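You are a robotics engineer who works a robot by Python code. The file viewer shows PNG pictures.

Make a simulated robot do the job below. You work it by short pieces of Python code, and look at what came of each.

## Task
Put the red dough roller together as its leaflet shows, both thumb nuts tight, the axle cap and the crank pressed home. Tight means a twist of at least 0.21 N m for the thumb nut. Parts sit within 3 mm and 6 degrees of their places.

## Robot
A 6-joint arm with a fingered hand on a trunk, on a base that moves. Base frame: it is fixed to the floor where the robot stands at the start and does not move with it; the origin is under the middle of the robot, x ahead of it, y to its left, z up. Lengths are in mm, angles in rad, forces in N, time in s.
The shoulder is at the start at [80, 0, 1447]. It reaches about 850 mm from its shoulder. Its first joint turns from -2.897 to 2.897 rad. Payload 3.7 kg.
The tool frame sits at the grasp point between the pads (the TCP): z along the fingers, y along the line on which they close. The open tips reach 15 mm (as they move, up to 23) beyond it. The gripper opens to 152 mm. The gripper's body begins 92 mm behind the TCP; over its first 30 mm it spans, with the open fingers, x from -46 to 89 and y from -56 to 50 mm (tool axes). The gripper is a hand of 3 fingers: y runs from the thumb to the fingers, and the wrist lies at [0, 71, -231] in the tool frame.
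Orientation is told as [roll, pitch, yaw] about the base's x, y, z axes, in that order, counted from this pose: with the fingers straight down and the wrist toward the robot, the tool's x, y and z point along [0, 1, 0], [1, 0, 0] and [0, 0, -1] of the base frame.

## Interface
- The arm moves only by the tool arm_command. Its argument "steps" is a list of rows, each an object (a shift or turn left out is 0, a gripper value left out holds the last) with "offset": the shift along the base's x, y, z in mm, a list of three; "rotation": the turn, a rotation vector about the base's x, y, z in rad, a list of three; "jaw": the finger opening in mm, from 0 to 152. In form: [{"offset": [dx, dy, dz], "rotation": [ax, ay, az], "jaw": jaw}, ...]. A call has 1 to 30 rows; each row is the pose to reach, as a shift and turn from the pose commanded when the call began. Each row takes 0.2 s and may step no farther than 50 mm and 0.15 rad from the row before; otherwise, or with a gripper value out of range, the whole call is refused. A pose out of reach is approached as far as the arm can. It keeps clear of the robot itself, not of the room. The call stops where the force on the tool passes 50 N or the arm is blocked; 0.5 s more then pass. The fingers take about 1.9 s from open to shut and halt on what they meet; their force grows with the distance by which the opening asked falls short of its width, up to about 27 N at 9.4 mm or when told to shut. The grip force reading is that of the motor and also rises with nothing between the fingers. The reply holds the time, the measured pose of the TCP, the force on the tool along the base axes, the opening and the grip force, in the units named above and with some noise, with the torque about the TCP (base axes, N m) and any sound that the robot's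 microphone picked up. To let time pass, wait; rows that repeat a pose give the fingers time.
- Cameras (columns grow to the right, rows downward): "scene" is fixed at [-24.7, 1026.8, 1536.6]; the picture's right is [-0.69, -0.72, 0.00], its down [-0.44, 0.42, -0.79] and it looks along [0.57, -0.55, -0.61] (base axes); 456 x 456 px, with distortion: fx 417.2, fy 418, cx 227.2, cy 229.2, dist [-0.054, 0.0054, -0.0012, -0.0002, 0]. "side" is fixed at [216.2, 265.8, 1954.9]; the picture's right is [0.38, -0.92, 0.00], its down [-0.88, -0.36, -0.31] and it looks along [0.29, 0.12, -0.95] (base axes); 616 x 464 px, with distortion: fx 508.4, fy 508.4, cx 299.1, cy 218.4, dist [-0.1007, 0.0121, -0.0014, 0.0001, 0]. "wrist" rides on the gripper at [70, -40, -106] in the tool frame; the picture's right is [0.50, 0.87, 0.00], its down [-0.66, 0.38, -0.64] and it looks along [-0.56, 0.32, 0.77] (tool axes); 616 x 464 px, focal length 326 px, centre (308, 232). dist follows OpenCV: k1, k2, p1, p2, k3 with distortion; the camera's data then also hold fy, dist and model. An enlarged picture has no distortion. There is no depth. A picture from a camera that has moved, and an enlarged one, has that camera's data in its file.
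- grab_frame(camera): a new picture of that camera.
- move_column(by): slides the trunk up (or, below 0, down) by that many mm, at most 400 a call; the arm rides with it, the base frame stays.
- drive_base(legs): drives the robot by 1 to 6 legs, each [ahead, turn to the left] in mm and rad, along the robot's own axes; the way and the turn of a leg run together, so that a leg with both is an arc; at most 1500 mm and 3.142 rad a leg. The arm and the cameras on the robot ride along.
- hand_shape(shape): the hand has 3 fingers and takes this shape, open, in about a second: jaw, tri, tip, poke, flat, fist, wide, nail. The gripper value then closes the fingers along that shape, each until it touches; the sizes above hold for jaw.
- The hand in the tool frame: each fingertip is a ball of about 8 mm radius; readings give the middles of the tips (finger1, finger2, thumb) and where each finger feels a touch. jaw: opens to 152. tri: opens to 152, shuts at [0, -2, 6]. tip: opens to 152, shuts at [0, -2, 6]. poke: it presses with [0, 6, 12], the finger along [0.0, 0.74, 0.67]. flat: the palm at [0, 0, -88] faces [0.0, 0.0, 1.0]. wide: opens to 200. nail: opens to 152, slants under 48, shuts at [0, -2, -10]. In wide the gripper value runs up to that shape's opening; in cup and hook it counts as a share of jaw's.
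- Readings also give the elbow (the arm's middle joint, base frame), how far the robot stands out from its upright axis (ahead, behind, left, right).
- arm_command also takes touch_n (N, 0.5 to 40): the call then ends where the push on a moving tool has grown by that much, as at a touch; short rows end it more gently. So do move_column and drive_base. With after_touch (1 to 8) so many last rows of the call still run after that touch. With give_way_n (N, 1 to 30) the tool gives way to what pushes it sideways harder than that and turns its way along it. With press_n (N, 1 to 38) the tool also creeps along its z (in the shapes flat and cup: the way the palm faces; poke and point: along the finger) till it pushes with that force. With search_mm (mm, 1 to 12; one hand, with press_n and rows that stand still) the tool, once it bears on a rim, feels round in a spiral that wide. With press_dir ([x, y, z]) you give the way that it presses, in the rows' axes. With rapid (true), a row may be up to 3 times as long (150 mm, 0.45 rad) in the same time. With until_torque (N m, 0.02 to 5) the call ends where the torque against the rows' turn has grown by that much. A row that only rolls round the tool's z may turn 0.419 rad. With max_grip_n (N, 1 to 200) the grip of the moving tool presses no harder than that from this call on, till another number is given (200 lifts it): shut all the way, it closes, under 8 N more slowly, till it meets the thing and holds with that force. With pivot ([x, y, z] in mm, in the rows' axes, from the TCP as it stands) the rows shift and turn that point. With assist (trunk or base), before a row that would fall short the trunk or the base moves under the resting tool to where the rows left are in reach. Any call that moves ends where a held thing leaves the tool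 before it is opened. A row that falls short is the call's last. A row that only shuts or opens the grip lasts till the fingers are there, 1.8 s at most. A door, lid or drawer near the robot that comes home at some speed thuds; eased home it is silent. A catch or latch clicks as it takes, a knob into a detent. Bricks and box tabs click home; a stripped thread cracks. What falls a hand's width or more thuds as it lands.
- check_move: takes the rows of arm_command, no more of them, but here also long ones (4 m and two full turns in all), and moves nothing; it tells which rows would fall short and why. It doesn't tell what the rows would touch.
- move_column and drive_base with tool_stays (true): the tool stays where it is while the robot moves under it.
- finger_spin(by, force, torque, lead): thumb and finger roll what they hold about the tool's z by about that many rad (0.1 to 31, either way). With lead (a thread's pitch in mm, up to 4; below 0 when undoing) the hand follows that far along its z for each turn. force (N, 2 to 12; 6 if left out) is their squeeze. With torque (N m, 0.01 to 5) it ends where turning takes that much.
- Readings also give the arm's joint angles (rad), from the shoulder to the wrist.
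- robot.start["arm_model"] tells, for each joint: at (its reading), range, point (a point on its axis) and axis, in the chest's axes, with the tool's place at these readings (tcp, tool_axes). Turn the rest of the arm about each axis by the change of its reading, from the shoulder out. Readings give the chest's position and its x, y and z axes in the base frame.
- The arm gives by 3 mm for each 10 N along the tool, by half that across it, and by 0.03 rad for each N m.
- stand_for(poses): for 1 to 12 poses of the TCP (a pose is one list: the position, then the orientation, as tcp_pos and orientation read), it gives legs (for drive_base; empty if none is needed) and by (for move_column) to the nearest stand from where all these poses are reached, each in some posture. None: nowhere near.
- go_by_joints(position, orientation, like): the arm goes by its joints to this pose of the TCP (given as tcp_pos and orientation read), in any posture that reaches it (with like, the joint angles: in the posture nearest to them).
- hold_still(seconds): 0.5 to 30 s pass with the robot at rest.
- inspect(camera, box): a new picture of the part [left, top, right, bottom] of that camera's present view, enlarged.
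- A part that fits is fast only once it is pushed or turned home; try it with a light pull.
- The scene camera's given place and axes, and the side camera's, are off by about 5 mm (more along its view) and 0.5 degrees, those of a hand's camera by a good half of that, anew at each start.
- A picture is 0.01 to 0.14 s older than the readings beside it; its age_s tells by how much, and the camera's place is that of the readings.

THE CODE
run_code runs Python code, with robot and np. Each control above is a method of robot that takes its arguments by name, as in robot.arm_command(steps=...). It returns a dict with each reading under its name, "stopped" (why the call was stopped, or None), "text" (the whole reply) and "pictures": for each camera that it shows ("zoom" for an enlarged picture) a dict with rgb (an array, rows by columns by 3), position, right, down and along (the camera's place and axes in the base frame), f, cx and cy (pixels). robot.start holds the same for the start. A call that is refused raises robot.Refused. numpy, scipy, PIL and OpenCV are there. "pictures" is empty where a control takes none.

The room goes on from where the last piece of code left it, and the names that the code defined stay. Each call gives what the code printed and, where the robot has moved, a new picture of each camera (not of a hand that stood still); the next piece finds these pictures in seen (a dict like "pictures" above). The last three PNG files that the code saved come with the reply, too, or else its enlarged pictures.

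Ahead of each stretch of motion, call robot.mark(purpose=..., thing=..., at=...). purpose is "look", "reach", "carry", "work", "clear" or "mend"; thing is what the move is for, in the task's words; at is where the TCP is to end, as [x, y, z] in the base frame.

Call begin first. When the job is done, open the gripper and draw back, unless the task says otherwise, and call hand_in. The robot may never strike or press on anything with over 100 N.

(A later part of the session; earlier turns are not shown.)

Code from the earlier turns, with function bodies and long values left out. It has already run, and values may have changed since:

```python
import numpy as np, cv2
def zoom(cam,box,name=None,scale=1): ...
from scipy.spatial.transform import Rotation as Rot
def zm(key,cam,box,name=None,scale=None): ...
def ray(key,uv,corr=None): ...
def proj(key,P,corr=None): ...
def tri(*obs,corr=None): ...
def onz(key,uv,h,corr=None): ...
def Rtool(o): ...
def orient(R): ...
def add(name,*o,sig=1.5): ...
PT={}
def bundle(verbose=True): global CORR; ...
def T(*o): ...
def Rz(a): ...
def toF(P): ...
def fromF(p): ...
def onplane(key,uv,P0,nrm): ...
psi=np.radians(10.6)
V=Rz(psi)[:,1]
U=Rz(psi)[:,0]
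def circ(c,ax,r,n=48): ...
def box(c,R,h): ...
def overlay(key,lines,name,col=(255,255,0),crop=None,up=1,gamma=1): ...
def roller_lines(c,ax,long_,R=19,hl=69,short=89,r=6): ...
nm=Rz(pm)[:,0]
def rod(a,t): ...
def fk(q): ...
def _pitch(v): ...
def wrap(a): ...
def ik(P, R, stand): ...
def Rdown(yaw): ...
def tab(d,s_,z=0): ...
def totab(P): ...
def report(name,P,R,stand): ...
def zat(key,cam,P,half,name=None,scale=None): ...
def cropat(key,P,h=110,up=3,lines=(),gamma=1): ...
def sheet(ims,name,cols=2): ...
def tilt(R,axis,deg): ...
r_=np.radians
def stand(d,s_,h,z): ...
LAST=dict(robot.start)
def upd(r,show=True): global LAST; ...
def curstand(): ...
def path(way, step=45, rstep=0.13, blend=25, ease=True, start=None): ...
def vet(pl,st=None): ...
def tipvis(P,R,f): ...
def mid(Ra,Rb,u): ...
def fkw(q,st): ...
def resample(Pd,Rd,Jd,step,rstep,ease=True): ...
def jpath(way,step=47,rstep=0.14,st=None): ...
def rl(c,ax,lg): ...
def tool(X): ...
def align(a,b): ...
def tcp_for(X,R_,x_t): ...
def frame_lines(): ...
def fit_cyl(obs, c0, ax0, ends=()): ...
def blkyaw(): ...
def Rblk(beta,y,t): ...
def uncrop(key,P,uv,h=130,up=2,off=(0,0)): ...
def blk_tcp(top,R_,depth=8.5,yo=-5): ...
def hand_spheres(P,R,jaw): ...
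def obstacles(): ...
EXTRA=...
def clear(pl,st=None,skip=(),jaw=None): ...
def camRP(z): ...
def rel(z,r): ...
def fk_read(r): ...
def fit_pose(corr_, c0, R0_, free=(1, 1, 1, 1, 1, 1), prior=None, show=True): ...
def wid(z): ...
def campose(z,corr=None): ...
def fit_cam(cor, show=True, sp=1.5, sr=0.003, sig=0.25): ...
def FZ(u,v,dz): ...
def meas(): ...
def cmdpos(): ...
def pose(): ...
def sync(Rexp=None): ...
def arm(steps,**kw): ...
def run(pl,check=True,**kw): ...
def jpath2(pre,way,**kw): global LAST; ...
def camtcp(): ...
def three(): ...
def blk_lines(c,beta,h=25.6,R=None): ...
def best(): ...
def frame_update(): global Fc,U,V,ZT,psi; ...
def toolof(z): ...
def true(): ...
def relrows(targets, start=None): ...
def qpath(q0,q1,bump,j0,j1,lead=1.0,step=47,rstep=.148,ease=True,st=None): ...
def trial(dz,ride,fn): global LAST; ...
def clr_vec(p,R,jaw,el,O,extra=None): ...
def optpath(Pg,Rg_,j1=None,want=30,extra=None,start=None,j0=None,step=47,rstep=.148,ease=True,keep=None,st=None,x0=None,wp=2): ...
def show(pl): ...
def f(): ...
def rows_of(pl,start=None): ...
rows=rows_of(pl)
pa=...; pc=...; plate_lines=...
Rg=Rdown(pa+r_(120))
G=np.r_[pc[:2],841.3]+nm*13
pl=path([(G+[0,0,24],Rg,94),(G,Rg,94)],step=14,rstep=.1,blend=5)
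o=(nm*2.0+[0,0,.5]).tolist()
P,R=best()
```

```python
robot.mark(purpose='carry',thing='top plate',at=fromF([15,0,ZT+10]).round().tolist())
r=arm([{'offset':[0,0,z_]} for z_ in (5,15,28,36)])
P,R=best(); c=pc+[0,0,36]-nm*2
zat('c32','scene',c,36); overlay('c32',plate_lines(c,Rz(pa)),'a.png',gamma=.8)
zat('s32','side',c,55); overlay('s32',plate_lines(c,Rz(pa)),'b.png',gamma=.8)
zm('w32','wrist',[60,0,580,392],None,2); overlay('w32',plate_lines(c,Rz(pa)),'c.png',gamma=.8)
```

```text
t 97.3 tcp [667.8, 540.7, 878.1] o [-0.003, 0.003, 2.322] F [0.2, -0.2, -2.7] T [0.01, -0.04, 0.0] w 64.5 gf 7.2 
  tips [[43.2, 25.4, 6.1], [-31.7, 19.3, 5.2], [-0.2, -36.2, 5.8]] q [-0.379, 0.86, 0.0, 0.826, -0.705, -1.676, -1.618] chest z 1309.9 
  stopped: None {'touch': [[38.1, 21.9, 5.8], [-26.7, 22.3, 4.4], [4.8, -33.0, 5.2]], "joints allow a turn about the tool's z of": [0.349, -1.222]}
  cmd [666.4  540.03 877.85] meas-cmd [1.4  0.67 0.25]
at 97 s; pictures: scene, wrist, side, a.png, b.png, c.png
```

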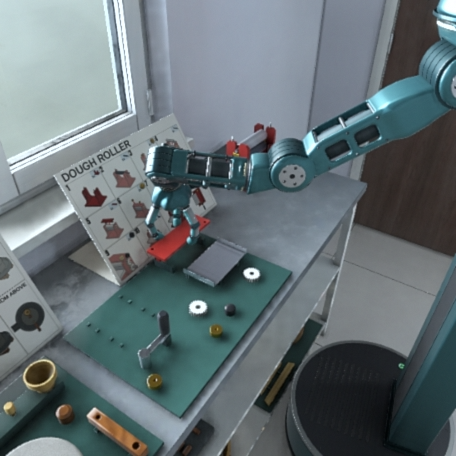

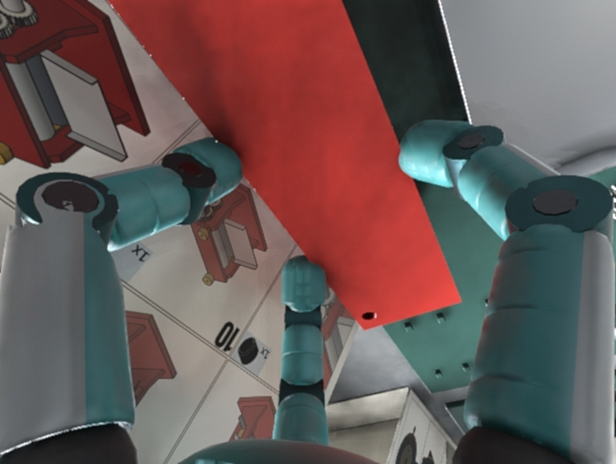

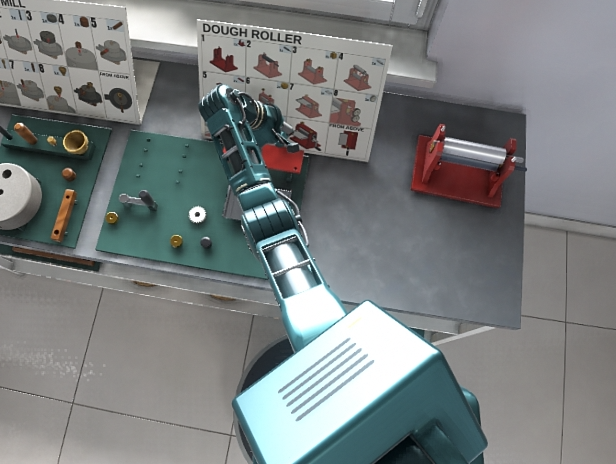

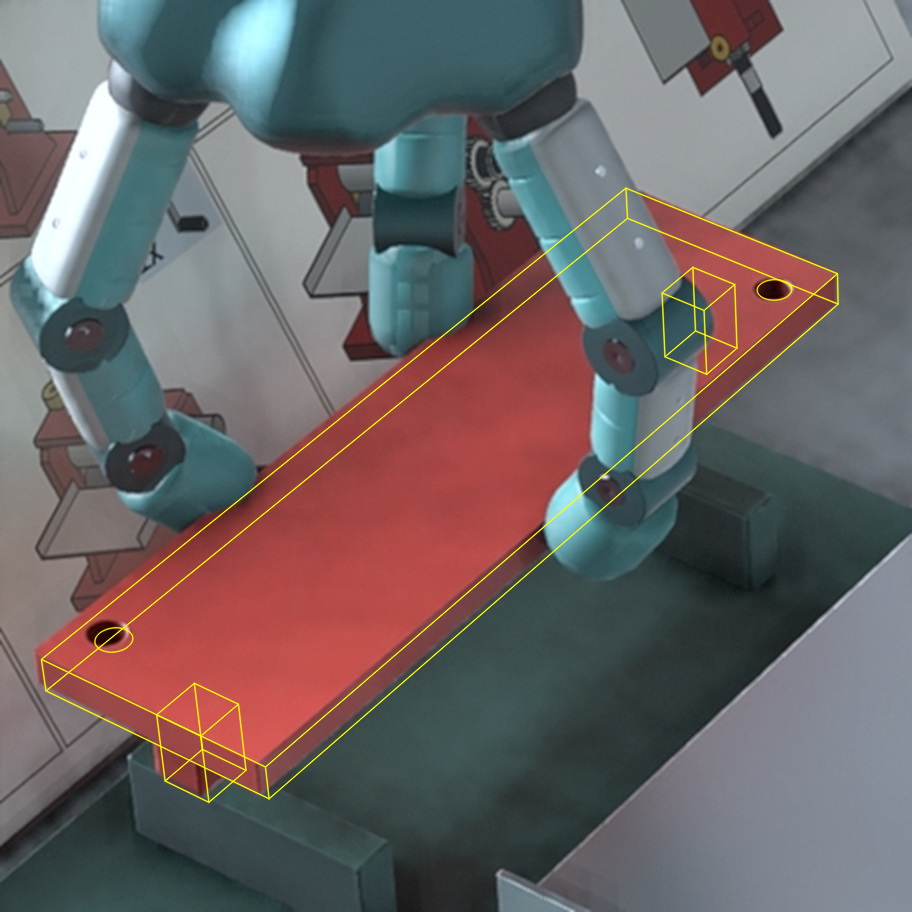

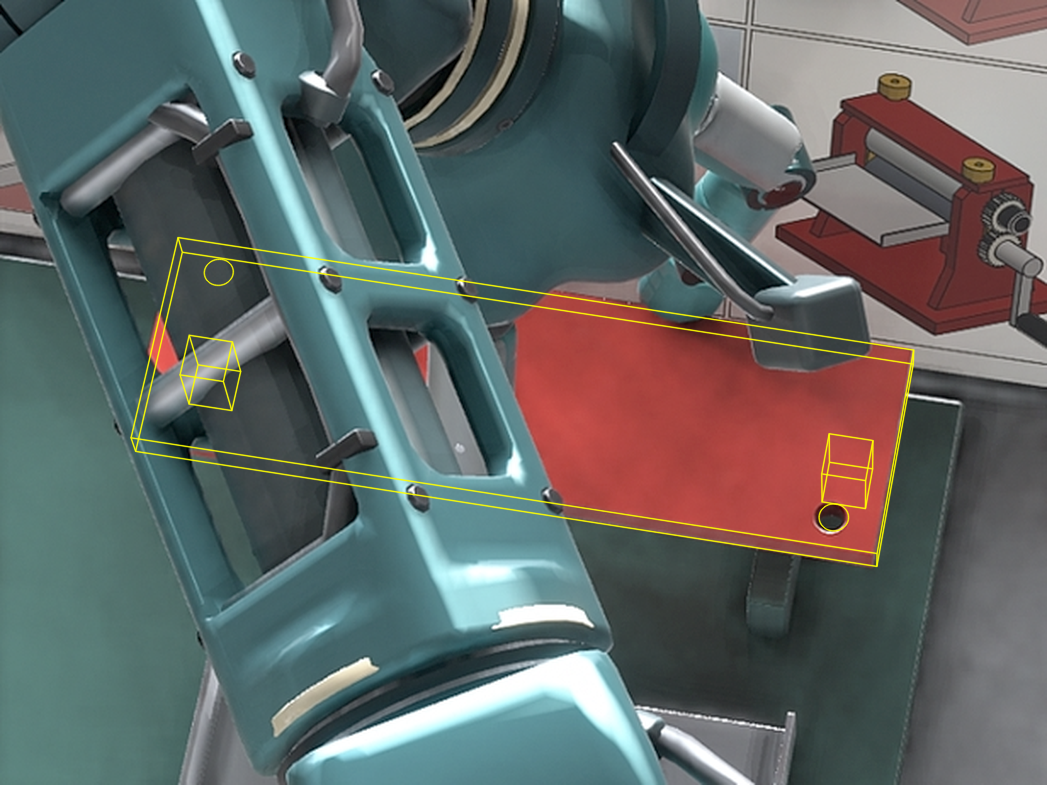

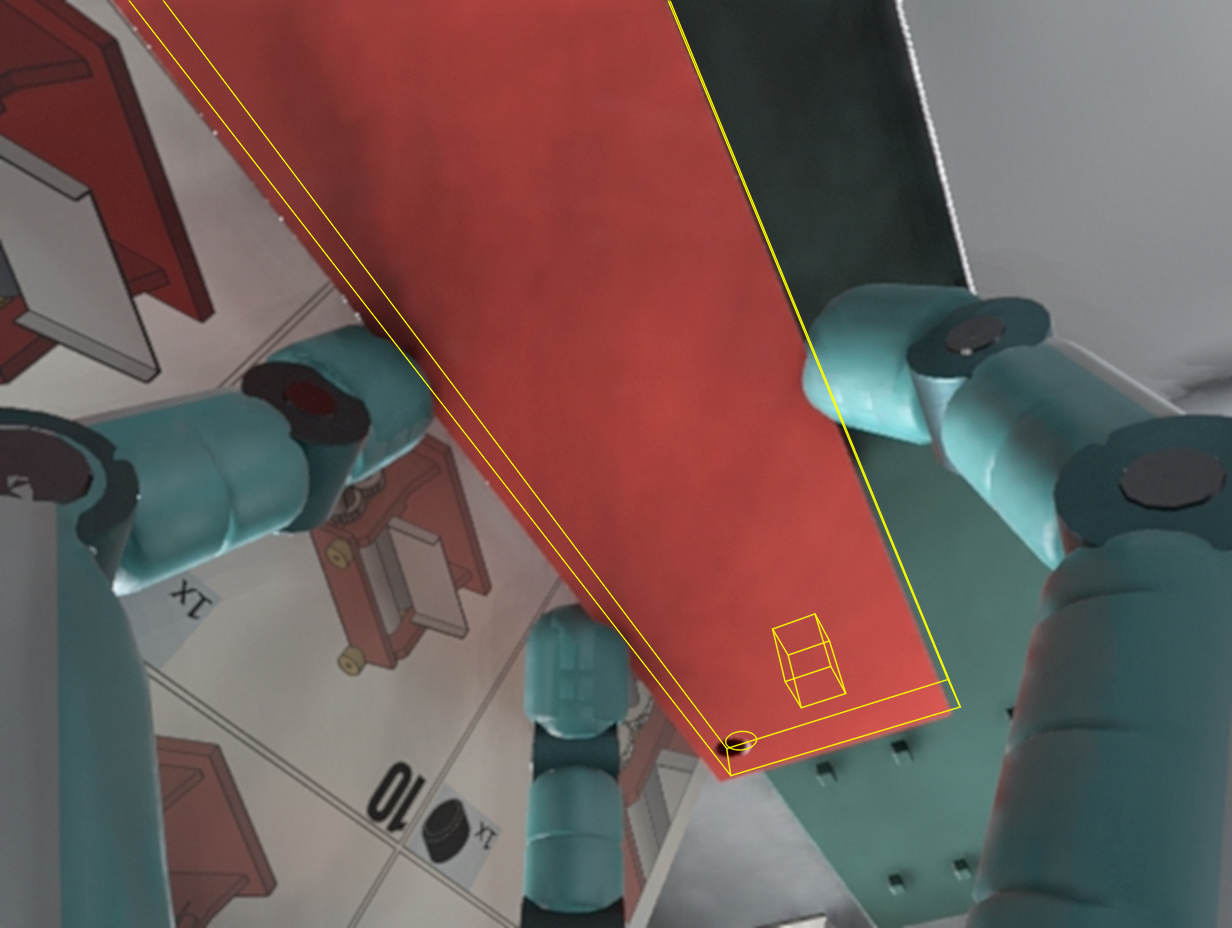

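```python
cor=[('c32',(106,633),(20,81,0)),('c32',(772,288),(-20,-81,0)),('c32',(262,758),(-27.7,93,0)),('c32',(36,650),(27.7,93,0)),('c32',(836,272),(-27.7,-93,0)),('s32',(830,517),(-20,-81,0)),('s32',(913,349),(27.7,-93,0)),('s32',(878,552),(-27.7,-93,0)),('w32',(734,747),(20,81,0)),('w32',(723,781),(27.7,93,0)),('w32',(951,714),(-27.7,93,0))]
cp,Rpl=fit_pose(cor,c,Rz(pa)); print(cp,np.degrees(Rot.from_matrix(Rpl).as_euler('xyz')))
P,R=best(); cp_t=(cp-P)@R; Rpl_t=R.T@Rpl; print(cp_t)
Rp=Rz(psi)@Rpl_t.T; H=tcp_for(FZ(0,0,8+17+6),Rp,cp_t)
del EXTRA['top']
P,R=pose()
pl=path([(tab(325,300,930),mid(R,Rp,.3)),(tab(372,125,1002),Rp),(H+V*45+[0,0,15],Rp),(H,Rp)],step=40,blend=35); show(pl)
print(robot.check_move(steps=rows_of(pl))['text'][:200])
```

```text
res mm [0.4  0.16 0.98 0.27 0.12 0.82 0.36 0.51 0.31 0.24 0.62]
[650.8  536.22 876.86] [ 0.29 -0.01 12.63]
[14.18  7.84  1.51]
rows 14 Dmax 574 joint margin 0.22 max dq 0.13 lowest elbow [  56.  255. 1101.]
clear {'plateL': (27, 12, 19), 'studL': (16, 12, 19), 'light': (28, 13, 9)}
[[ 310.  318.  327.  336.  346.  355.  365.  371.  373.  373.  374.  374.  373.  372.]
 [ 357.  325.  293.  258.  222.  187.  151.  114.   75.   36.   -3.  -43.  -81. -100.]
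 [ 889.  912.  932.  947.  962.  977.  991. 1000. 1001. 1001. 1000.  999.  991.  985.]]
every row is in reach
fingertips at the last pose, as now bent (base frame): [[791.0, 87.0, 979.0], [851.0, 131.0, 980.0], [863.0, 69.0, 979.0]]
at 97 s; pictures: scene, wrist, side
```

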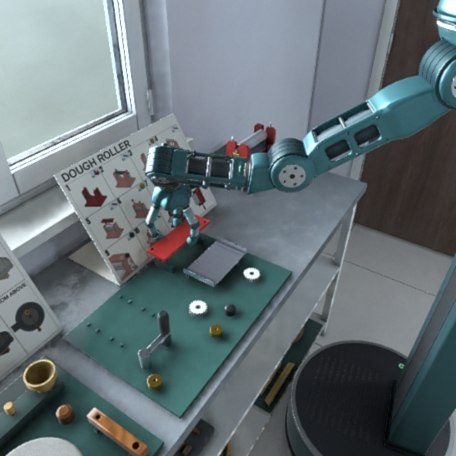

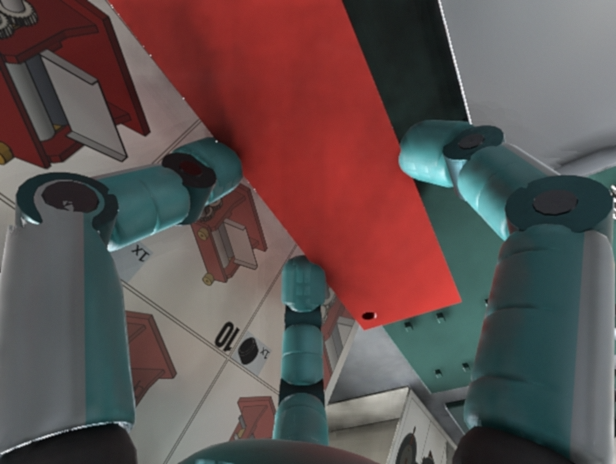

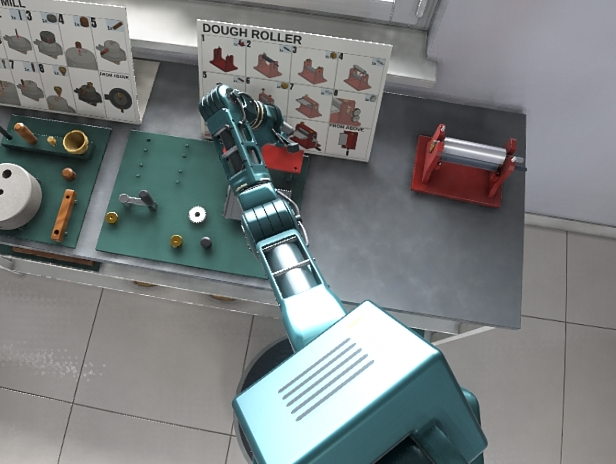

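```python
r=run(pl); three()
P,R=best(); cp=P+R@cp_t; Rpl=R@Rpl_t; print(toF(cp)-[0,0,ZT])
ls=plate_lines(cp,Rpl)+frame_lines()
zat('c33','scene',cp-[0,0,15],30); overlay('c33',ls,'a.png',gamma=.7)
zat('s33','side',cp-[0,0,15],55); overlay('s33',ls,'b.png',gamma=.7)
zm('w33','wrist',[60,0,580,392],None,2); overlay('w33',ls,'c.png',gamma=.7)
```

```text
t 100.7 tcp [840.1, 95.7, 984.6] o [0.004, 0.008, 2.289] F [0.2, 0.2, -3.2] T [-0.02, 0.01, -0.01] w 63.2 gf 7.1 
  tips [[43.2, 25.4, 6.1], [-31.7, 19.3, 5.2], [0.4, -34.6, 5.2]] q [0.501, 1.007, 0.0, 0.916, -0.473, -1.393, -2.431] chest z 1309.9 
  stopped: None {'touch': [[38.2, 21.7, 5.7], [-26.9, 22.7, 5.5], [4.8, -31.6, 5.4]], "joints allow a turn about the tool's z of": [0.524, -0.524]}
  cmd [840.06  96.06 984.64] meas-cmd [ 0.04 -0.36 -0.04]
  cmd [840.06  96.06 984.64] meas-cmd [ 0.04 -0.36 -0.04] cam-cmd [-1.97  0.32  1.14] fk-cmd [-0.55  0.05 -0.18]
[-0.48  0.1  31.12]
at 101 s; pictures: scene, wrist, side, a.png, b.png, c.png
```

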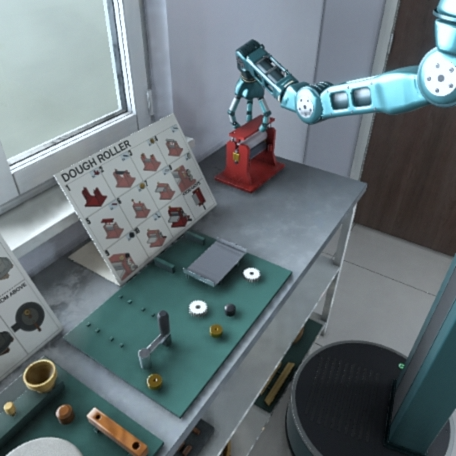

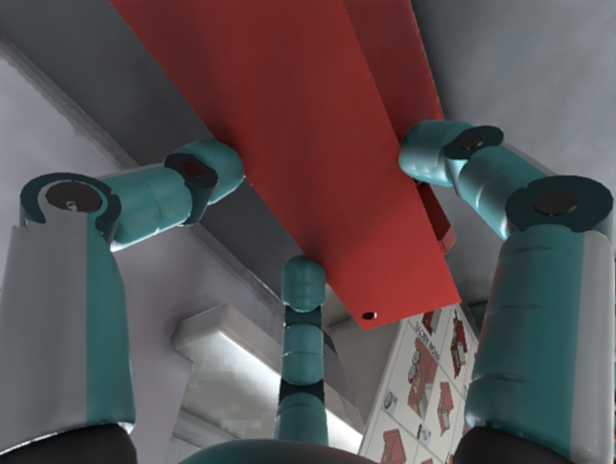

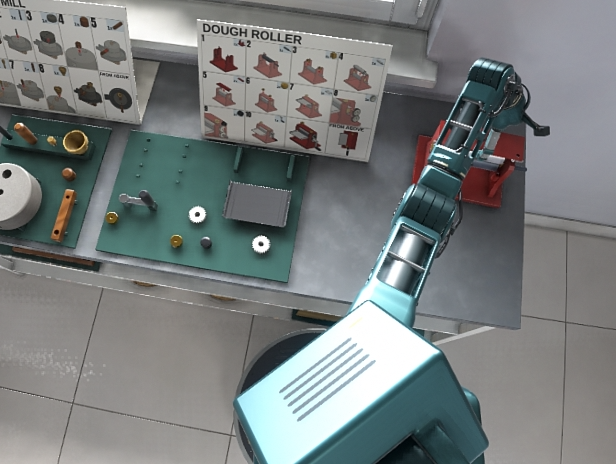

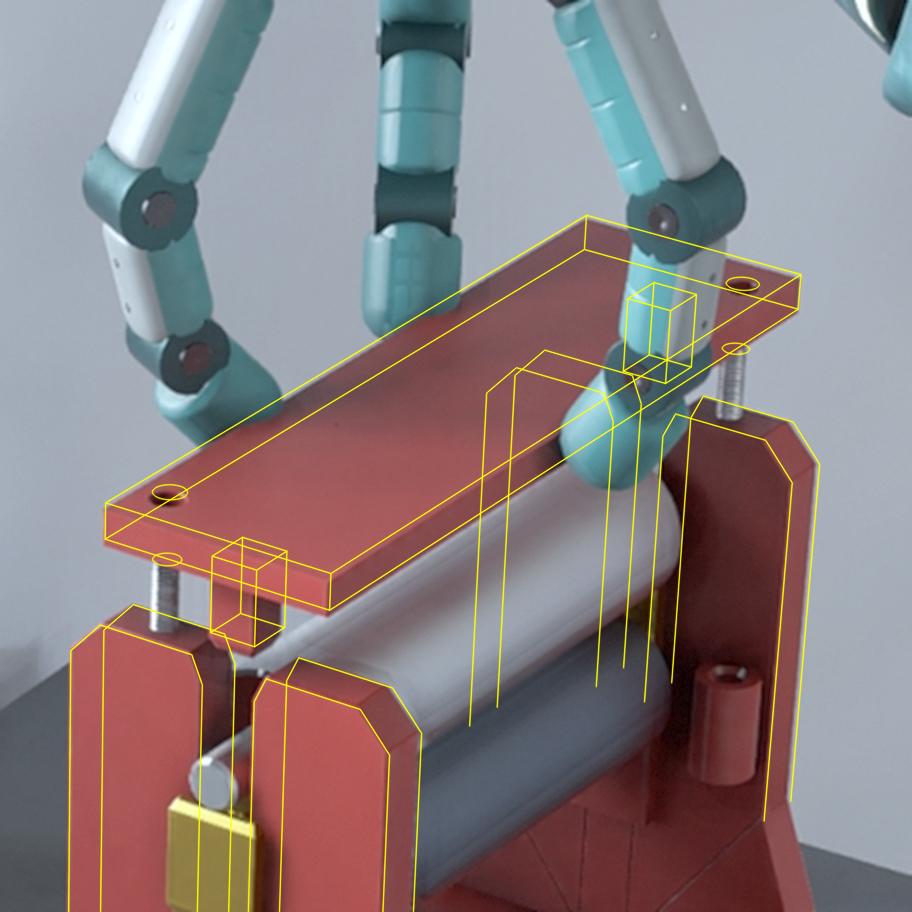

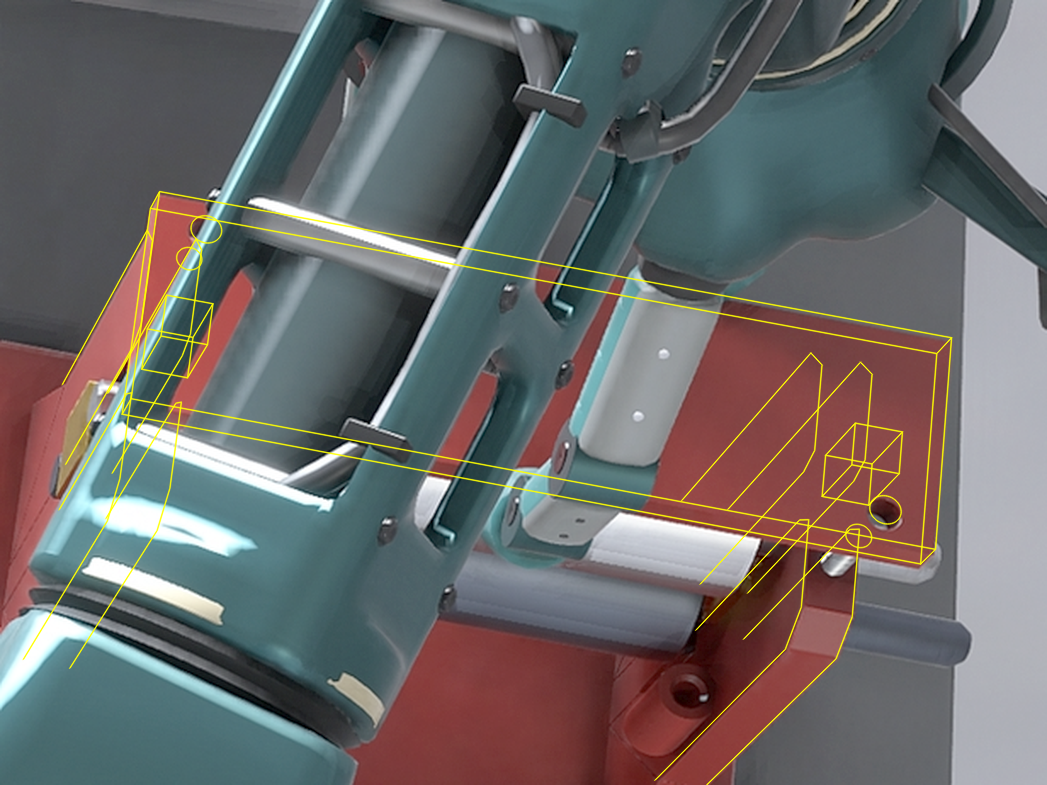

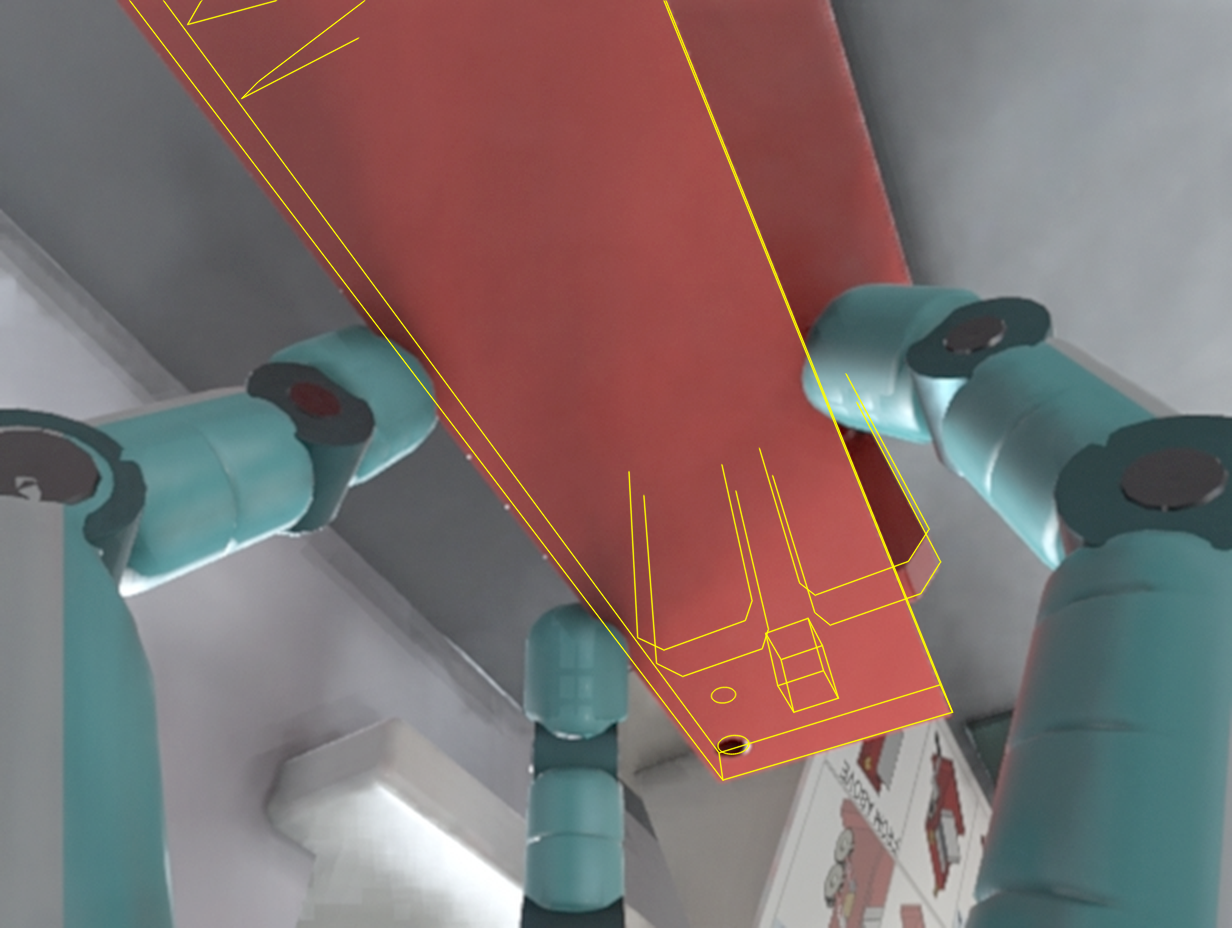

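```python
import inspect as _i
print(pose())
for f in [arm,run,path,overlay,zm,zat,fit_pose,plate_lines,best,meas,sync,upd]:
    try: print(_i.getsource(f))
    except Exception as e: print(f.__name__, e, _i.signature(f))
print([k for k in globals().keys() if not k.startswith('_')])
```

```text
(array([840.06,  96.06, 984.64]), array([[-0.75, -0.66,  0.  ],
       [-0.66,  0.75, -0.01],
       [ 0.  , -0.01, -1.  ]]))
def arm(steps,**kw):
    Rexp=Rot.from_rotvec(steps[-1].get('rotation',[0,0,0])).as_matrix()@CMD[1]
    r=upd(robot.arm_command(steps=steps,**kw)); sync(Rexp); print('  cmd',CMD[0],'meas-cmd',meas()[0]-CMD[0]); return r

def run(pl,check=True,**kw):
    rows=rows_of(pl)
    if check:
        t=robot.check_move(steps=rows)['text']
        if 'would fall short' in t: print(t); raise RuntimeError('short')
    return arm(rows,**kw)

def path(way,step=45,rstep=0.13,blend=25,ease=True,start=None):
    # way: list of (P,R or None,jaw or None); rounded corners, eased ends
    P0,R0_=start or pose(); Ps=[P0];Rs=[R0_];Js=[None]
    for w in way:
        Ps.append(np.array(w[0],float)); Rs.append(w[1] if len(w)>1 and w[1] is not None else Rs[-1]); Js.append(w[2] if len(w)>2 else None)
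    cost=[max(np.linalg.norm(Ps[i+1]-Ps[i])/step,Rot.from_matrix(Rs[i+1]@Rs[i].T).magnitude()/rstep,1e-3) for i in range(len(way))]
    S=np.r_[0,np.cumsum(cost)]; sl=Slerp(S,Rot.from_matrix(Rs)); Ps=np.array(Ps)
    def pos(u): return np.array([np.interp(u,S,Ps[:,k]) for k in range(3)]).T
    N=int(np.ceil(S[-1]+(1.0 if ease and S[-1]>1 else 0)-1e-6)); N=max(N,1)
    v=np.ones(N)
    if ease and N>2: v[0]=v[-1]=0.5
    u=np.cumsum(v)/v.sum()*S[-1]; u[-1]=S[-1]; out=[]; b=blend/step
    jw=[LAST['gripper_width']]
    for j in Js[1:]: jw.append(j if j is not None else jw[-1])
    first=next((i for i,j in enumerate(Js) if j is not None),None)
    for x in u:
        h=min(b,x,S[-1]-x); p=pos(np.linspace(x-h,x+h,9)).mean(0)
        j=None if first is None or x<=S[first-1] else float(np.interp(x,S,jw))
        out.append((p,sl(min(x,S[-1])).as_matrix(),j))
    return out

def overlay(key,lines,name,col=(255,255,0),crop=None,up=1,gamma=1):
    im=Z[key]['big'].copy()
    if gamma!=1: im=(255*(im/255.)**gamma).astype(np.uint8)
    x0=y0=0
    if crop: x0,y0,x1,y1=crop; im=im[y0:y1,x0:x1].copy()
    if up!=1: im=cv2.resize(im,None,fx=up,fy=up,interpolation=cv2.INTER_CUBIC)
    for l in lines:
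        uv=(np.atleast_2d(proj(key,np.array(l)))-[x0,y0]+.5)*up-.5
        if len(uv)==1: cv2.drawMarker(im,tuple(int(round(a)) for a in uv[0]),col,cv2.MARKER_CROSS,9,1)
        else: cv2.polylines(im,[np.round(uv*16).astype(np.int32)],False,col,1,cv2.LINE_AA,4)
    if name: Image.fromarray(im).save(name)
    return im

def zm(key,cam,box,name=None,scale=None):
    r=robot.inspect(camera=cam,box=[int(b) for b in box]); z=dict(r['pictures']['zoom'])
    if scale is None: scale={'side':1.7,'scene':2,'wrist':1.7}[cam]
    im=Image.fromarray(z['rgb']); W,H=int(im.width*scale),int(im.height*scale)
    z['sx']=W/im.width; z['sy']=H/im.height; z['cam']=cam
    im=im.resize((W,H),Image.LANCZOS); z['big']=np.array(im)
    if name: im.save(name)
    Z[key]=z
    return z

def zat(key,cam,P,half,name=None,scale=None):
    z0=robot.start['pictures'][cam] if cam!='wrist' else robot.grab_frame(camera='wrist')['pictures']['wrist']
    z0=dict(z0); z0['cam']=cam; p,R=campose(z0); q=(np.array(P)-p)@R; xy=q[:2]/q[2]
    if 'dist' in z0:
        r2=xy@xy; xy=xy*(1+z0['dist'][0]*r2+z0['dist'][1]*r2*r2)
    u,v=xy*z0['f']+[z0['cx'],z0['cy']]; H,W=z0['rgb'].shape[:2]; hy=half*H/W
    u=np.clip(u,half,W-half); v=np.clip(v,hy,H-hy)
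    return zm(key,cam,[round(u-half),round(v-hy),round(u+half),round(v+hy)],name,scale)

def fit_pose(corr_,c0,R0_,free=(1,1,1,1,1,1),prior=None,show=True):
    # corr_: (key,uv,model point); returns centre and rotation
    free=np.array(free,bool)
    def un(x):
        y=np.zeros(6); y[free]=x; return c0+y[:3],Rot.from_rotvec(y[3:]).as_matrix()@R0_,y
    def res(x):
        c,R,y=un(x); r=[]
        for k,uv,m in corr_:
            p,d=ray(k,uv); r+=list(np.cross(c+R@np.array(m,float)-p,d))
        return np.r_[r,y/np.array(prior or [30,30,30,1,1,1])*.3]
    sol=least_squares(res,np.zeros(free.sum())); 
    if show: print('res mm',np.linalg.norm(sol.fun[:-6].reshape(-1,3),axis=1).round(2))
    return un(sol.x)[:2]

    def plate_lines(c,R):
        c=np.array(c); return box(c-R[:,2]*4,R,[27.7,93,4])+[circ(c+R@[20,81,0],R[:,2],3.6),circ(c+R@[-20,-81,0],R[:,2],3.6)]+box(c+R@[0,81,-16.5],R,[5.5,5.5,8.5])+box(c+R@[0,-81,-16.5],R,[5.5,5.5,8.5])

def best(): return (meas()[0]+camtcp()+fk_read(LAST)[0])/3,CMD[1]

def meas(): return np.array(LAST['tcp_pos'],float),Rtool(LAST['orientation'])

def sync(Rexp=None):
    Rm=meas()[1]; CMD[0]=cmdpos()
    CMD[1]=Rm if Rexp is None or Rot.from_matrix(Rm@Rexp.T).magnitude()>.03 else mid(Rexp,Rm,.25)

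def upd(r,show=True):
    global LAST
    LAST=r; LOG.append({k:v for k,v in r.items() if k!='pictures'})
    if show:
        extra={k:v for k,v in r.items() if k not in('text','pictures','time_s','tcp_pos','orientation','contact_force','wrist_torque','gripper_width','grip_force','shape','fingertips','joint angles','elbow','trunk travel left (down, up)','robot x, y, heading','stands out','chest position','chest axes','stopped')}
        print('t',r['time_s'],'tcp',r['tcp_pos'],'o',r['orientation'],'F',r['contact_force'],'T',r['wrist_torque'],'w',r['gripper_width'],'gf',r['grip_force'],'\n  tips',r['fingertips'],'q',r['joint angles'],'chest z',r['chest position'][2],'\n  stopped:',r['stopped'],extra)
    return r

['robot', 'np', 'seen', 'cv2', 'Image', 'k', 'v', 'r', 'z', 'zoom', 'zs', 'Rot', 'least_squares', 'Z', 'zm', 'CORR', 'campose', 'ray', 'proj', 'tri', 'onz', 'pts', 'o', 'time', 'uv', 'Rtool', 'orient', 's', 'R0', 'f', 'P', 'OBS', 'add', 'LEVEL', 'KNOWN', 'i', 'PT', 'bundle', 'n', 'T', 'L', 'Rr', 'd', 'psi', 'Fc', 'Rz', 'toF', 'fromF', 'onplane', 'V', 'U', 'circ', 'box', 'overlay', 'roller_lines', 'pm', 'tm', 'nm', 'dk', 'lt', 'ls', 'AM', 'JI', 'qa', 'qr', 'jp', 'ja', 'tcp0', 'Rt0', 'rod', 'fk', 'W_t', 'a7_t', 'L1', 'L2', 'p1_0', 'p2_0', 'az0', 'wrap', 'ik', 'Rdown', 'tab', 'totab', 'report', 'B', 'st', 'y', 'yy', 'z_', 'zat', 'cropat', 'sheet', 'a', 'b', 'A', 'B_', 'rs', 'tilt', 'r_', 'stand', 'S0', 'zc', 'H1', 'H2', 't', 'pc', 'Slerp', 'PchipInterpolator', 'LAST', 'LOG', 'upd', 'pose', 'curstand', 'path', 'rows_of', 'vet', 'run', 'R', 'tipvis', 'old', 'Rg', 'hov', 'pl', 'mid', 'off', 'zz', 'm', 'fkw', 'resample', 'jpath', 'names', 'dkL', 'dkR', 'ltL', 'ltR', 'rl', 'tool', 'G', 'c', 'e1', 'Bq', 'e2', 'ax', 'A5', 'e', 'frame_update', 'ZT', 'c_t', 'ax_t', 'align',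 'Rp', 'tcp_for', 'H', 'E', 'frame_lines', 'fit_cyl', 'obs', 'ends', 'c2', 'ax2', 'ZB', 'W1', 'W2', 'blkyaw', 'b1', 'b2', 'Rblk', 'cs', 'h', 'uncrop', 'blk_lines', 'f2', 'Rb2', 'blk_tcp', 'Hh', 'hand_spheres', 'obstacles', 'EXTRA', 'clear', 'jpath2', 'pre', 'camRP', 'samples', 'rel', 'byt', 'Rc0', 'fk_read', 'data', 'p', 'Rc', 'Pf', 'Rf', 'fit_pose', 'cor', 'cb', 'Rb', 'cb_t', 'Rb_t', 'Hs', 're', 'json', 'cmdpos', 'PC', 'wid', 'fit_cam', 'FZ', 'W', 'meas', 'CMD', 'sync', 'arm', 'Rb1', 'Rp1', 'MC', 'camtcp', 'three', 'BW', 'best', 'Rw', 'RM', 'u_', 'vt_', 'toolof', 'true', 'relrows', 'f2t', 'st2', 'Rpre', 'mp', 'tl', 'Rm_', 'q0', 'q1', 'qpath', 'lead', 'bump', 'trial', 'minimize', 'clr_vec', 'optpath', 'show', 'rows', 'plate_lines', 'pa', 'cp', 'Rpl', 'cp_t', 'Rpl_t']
at 101 s; pictures: none, as the robot has not moved
```

```python
cor=[('c33',(168,496),(20,81,0)),('c33',(742,286),(-20,-81,0)),('c33',(103,507),(27.7,93,0)),('c33',(329,574),(-27.7,93,0)),('c33',(801,276),(-27.7,-93,0)),
('s33',(885,512),(-20,-81,0)),('s33',(951,339),(27.7,-93,0)),('s33',(934,551),(-27.7,-93,0)),('s33',(158,195),(27.7,93,0))]
print(cp,toF(cp),Rpl)
c,R=fit_pose(cor,cp,Rpl)
print(c,toF(c),c[2]-ZT,Rot.from_matrix(Rz(-psi)@R).as_euler('xyz',degrees=True))
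print(psi)
zat('c34','scene',FZ(0,0,20),40,'c34.png'); zat('s34','side',FZ(0,0,20),70,'s34.png')
overlay('c34',plate_lines(c,R)+[[FZ(20,81,16.8)],[FZ(-20,-81,16.8)]],'c34.png');overlay('s34',plate_lines(c,R)+[[FZ(20,81,16.8)],[FZ(-20,-81,16.8)]],'s34.png')
```

```text
[823.4   92.6  983.42] [ -0.48   0.1  983.42] [[ 0.98 -0.19  0.  ]
 [ 0.19  0.98  0.  ]
 [-0.   -0.    1.  ]]
res mm [0.18 0.16 0.29 0.22 0.01 0.31 0.35 0.19 0.54]
[823.53  92.47 982.56] [ -0.38  -0.06 982.56] 30.260562723118255 [-0.08  0.72 -0.16]
0.18791964492909363
at 101 s; pictures: c34.png, s34.png
```

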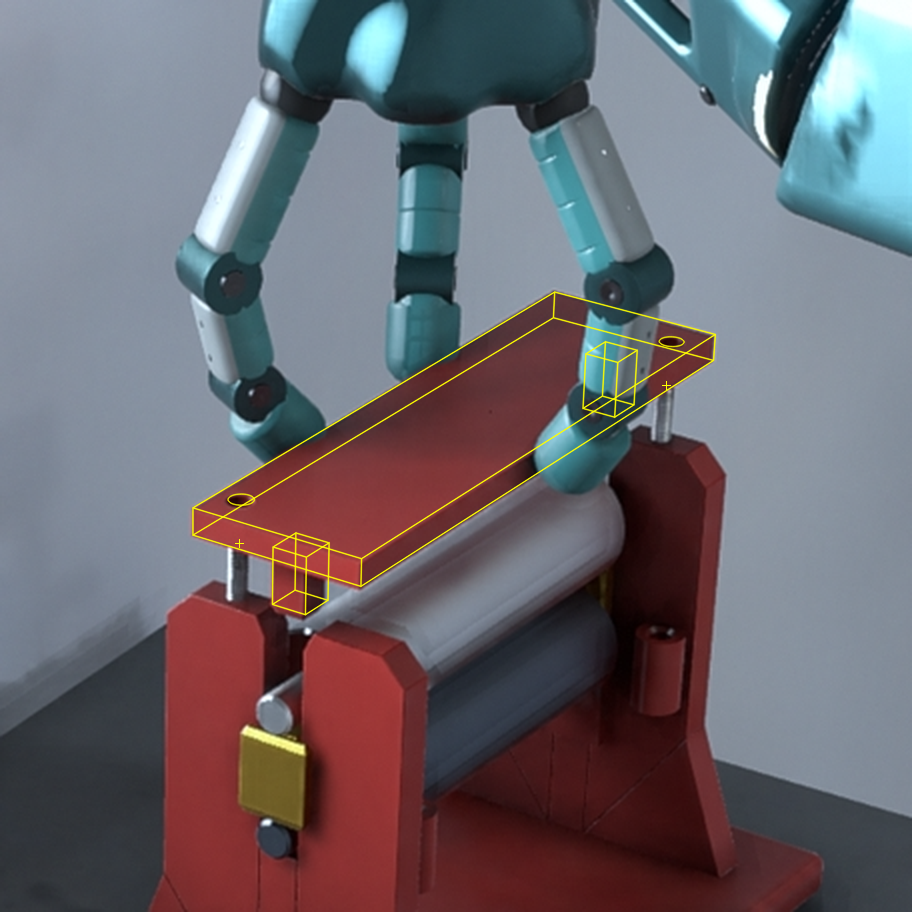

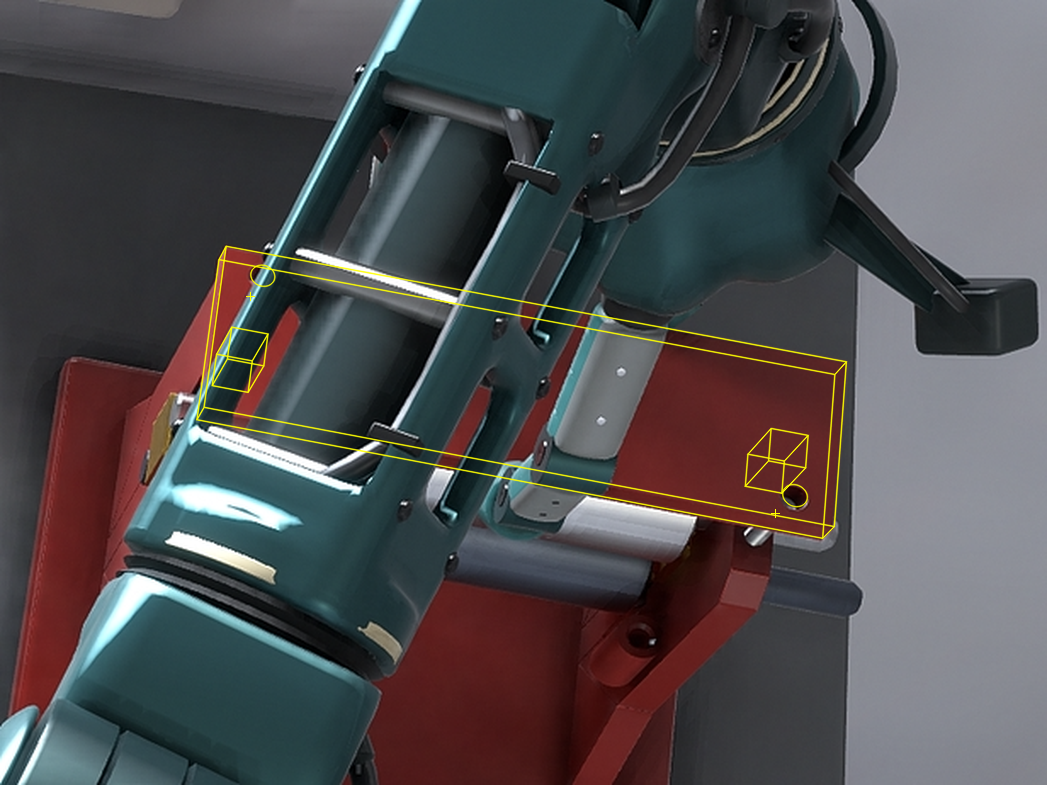

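```python
P,R=pose()
dxy=np.array([U[0],U[1],0])*0.3
robot.mark(purpose='carry',thing='top plate',at=list(P+dxy+[0,0,-23]))
rows=[{'offset':list(dxy+[0,0,-z])} for z in [3,6,9,12,15,18,20.5,22.5,24,25.5]]
r=arm(rows,touch_n=4)
zat('c35','scene',FZ(0,0,10),40,'c35.png');zat('s35','side',FZ(0,0,10),70,'s35.png')
Rf_=Rz(psi)
overlay('c35',plate_lines(FZ(0,0,8),Rf_),'c35.png');overlay('s35',plate_lines(FZ(0,0,8),Rf_),'s35.png')
```

```text
t 103.3 tcp [840.9, 96.0, 962.4] o [0.004, 0.008, 2.291] F [0.0, 0.6, -0.9] T [0.09, 0.01, 0.08] w 62.9 gf 7.4 
  tips [[43.2, 25.4, 6.1], [-31.7, 19.3, 5.2], [0.4, -34.6, 5.2]] q [0.501, 0.99, 0.0, 0.867, -0.478, -1.335, -2.402] chest z 1309.9 
  stopped: stopped in row 10: the force on the tool changed by as much as was asked; the commanded pose now lies on the row's line, as far along as the tool got {'touch': [[37.5, 22.2, 6.4], [-27.6, 21.9, 5.1], [4.1, -31.7, 6.8]], "joints allow a turn about the tool's z of": [0.524, -0.524], 'stopped in row 10': "the force on the tool changed by as much as was asked; the commanded pose now lies on the row's line, as far along as the tool got"}
  cmd [840.32  96.13 963.44] meas-cmd [ 0.58 -0.13 -1.04]
at 103 s; pictures: scene, wrist, side, c35.png, s35.png
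```

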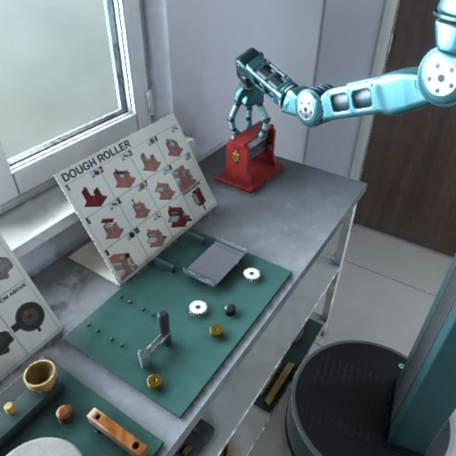

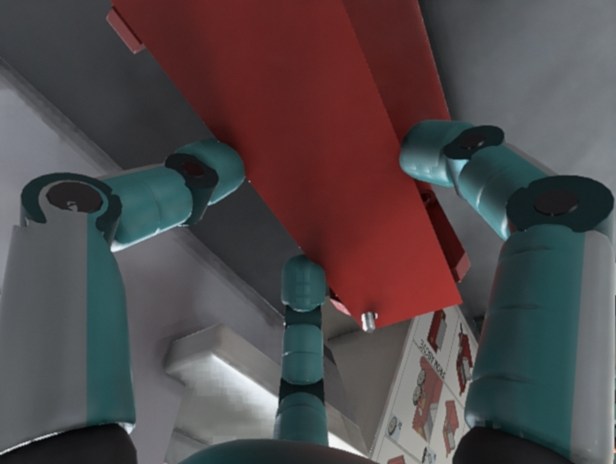

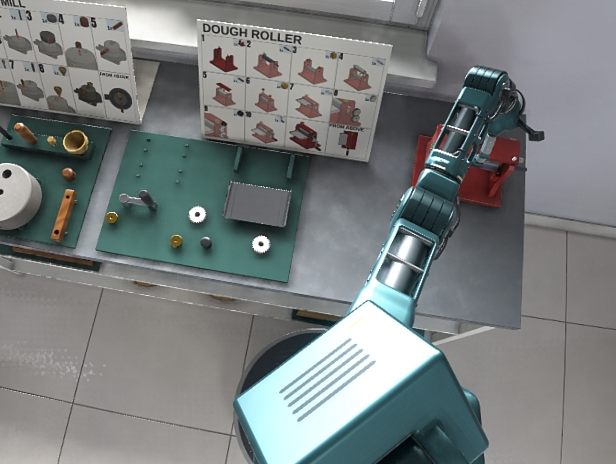

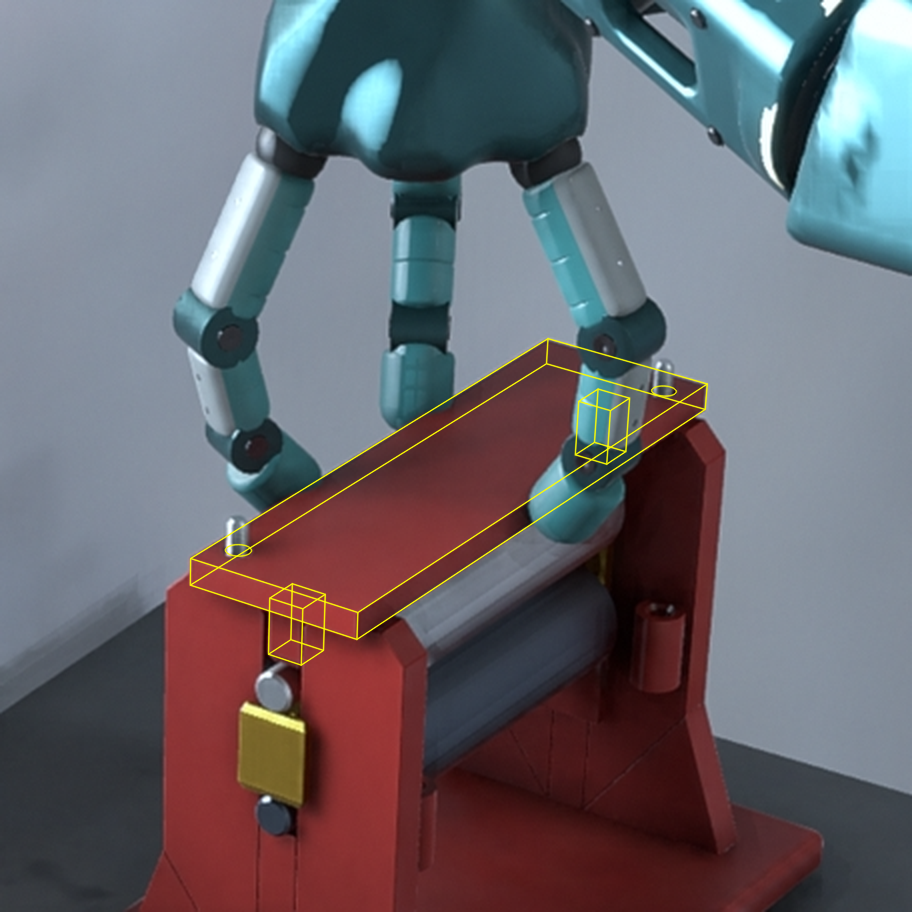

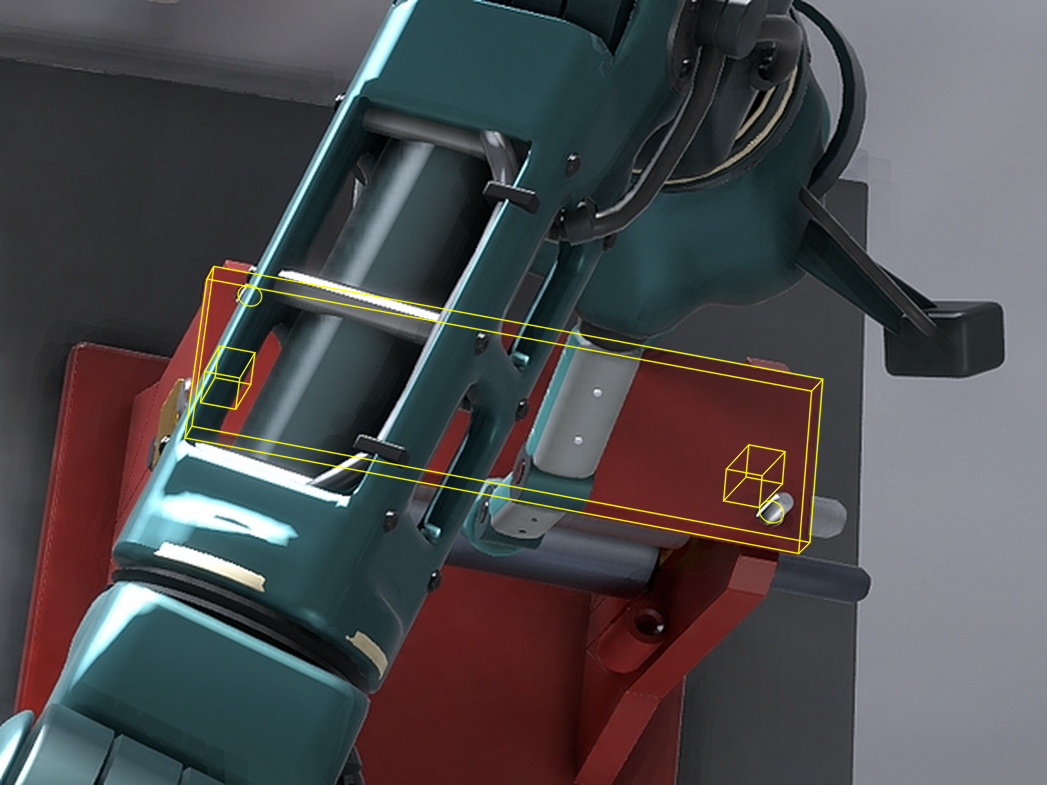

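```python
zat('n1s','side',[395.7,645.3,820],26,'n1s.png');zat('n1c','scene',[395.7,645.3,820],26,'n1c.png')
zm('lf','side',[195,15,395,165],'lf.png')
```

```text
at 103 s; pictures: n1s.png, n1c.png, lf.png
```

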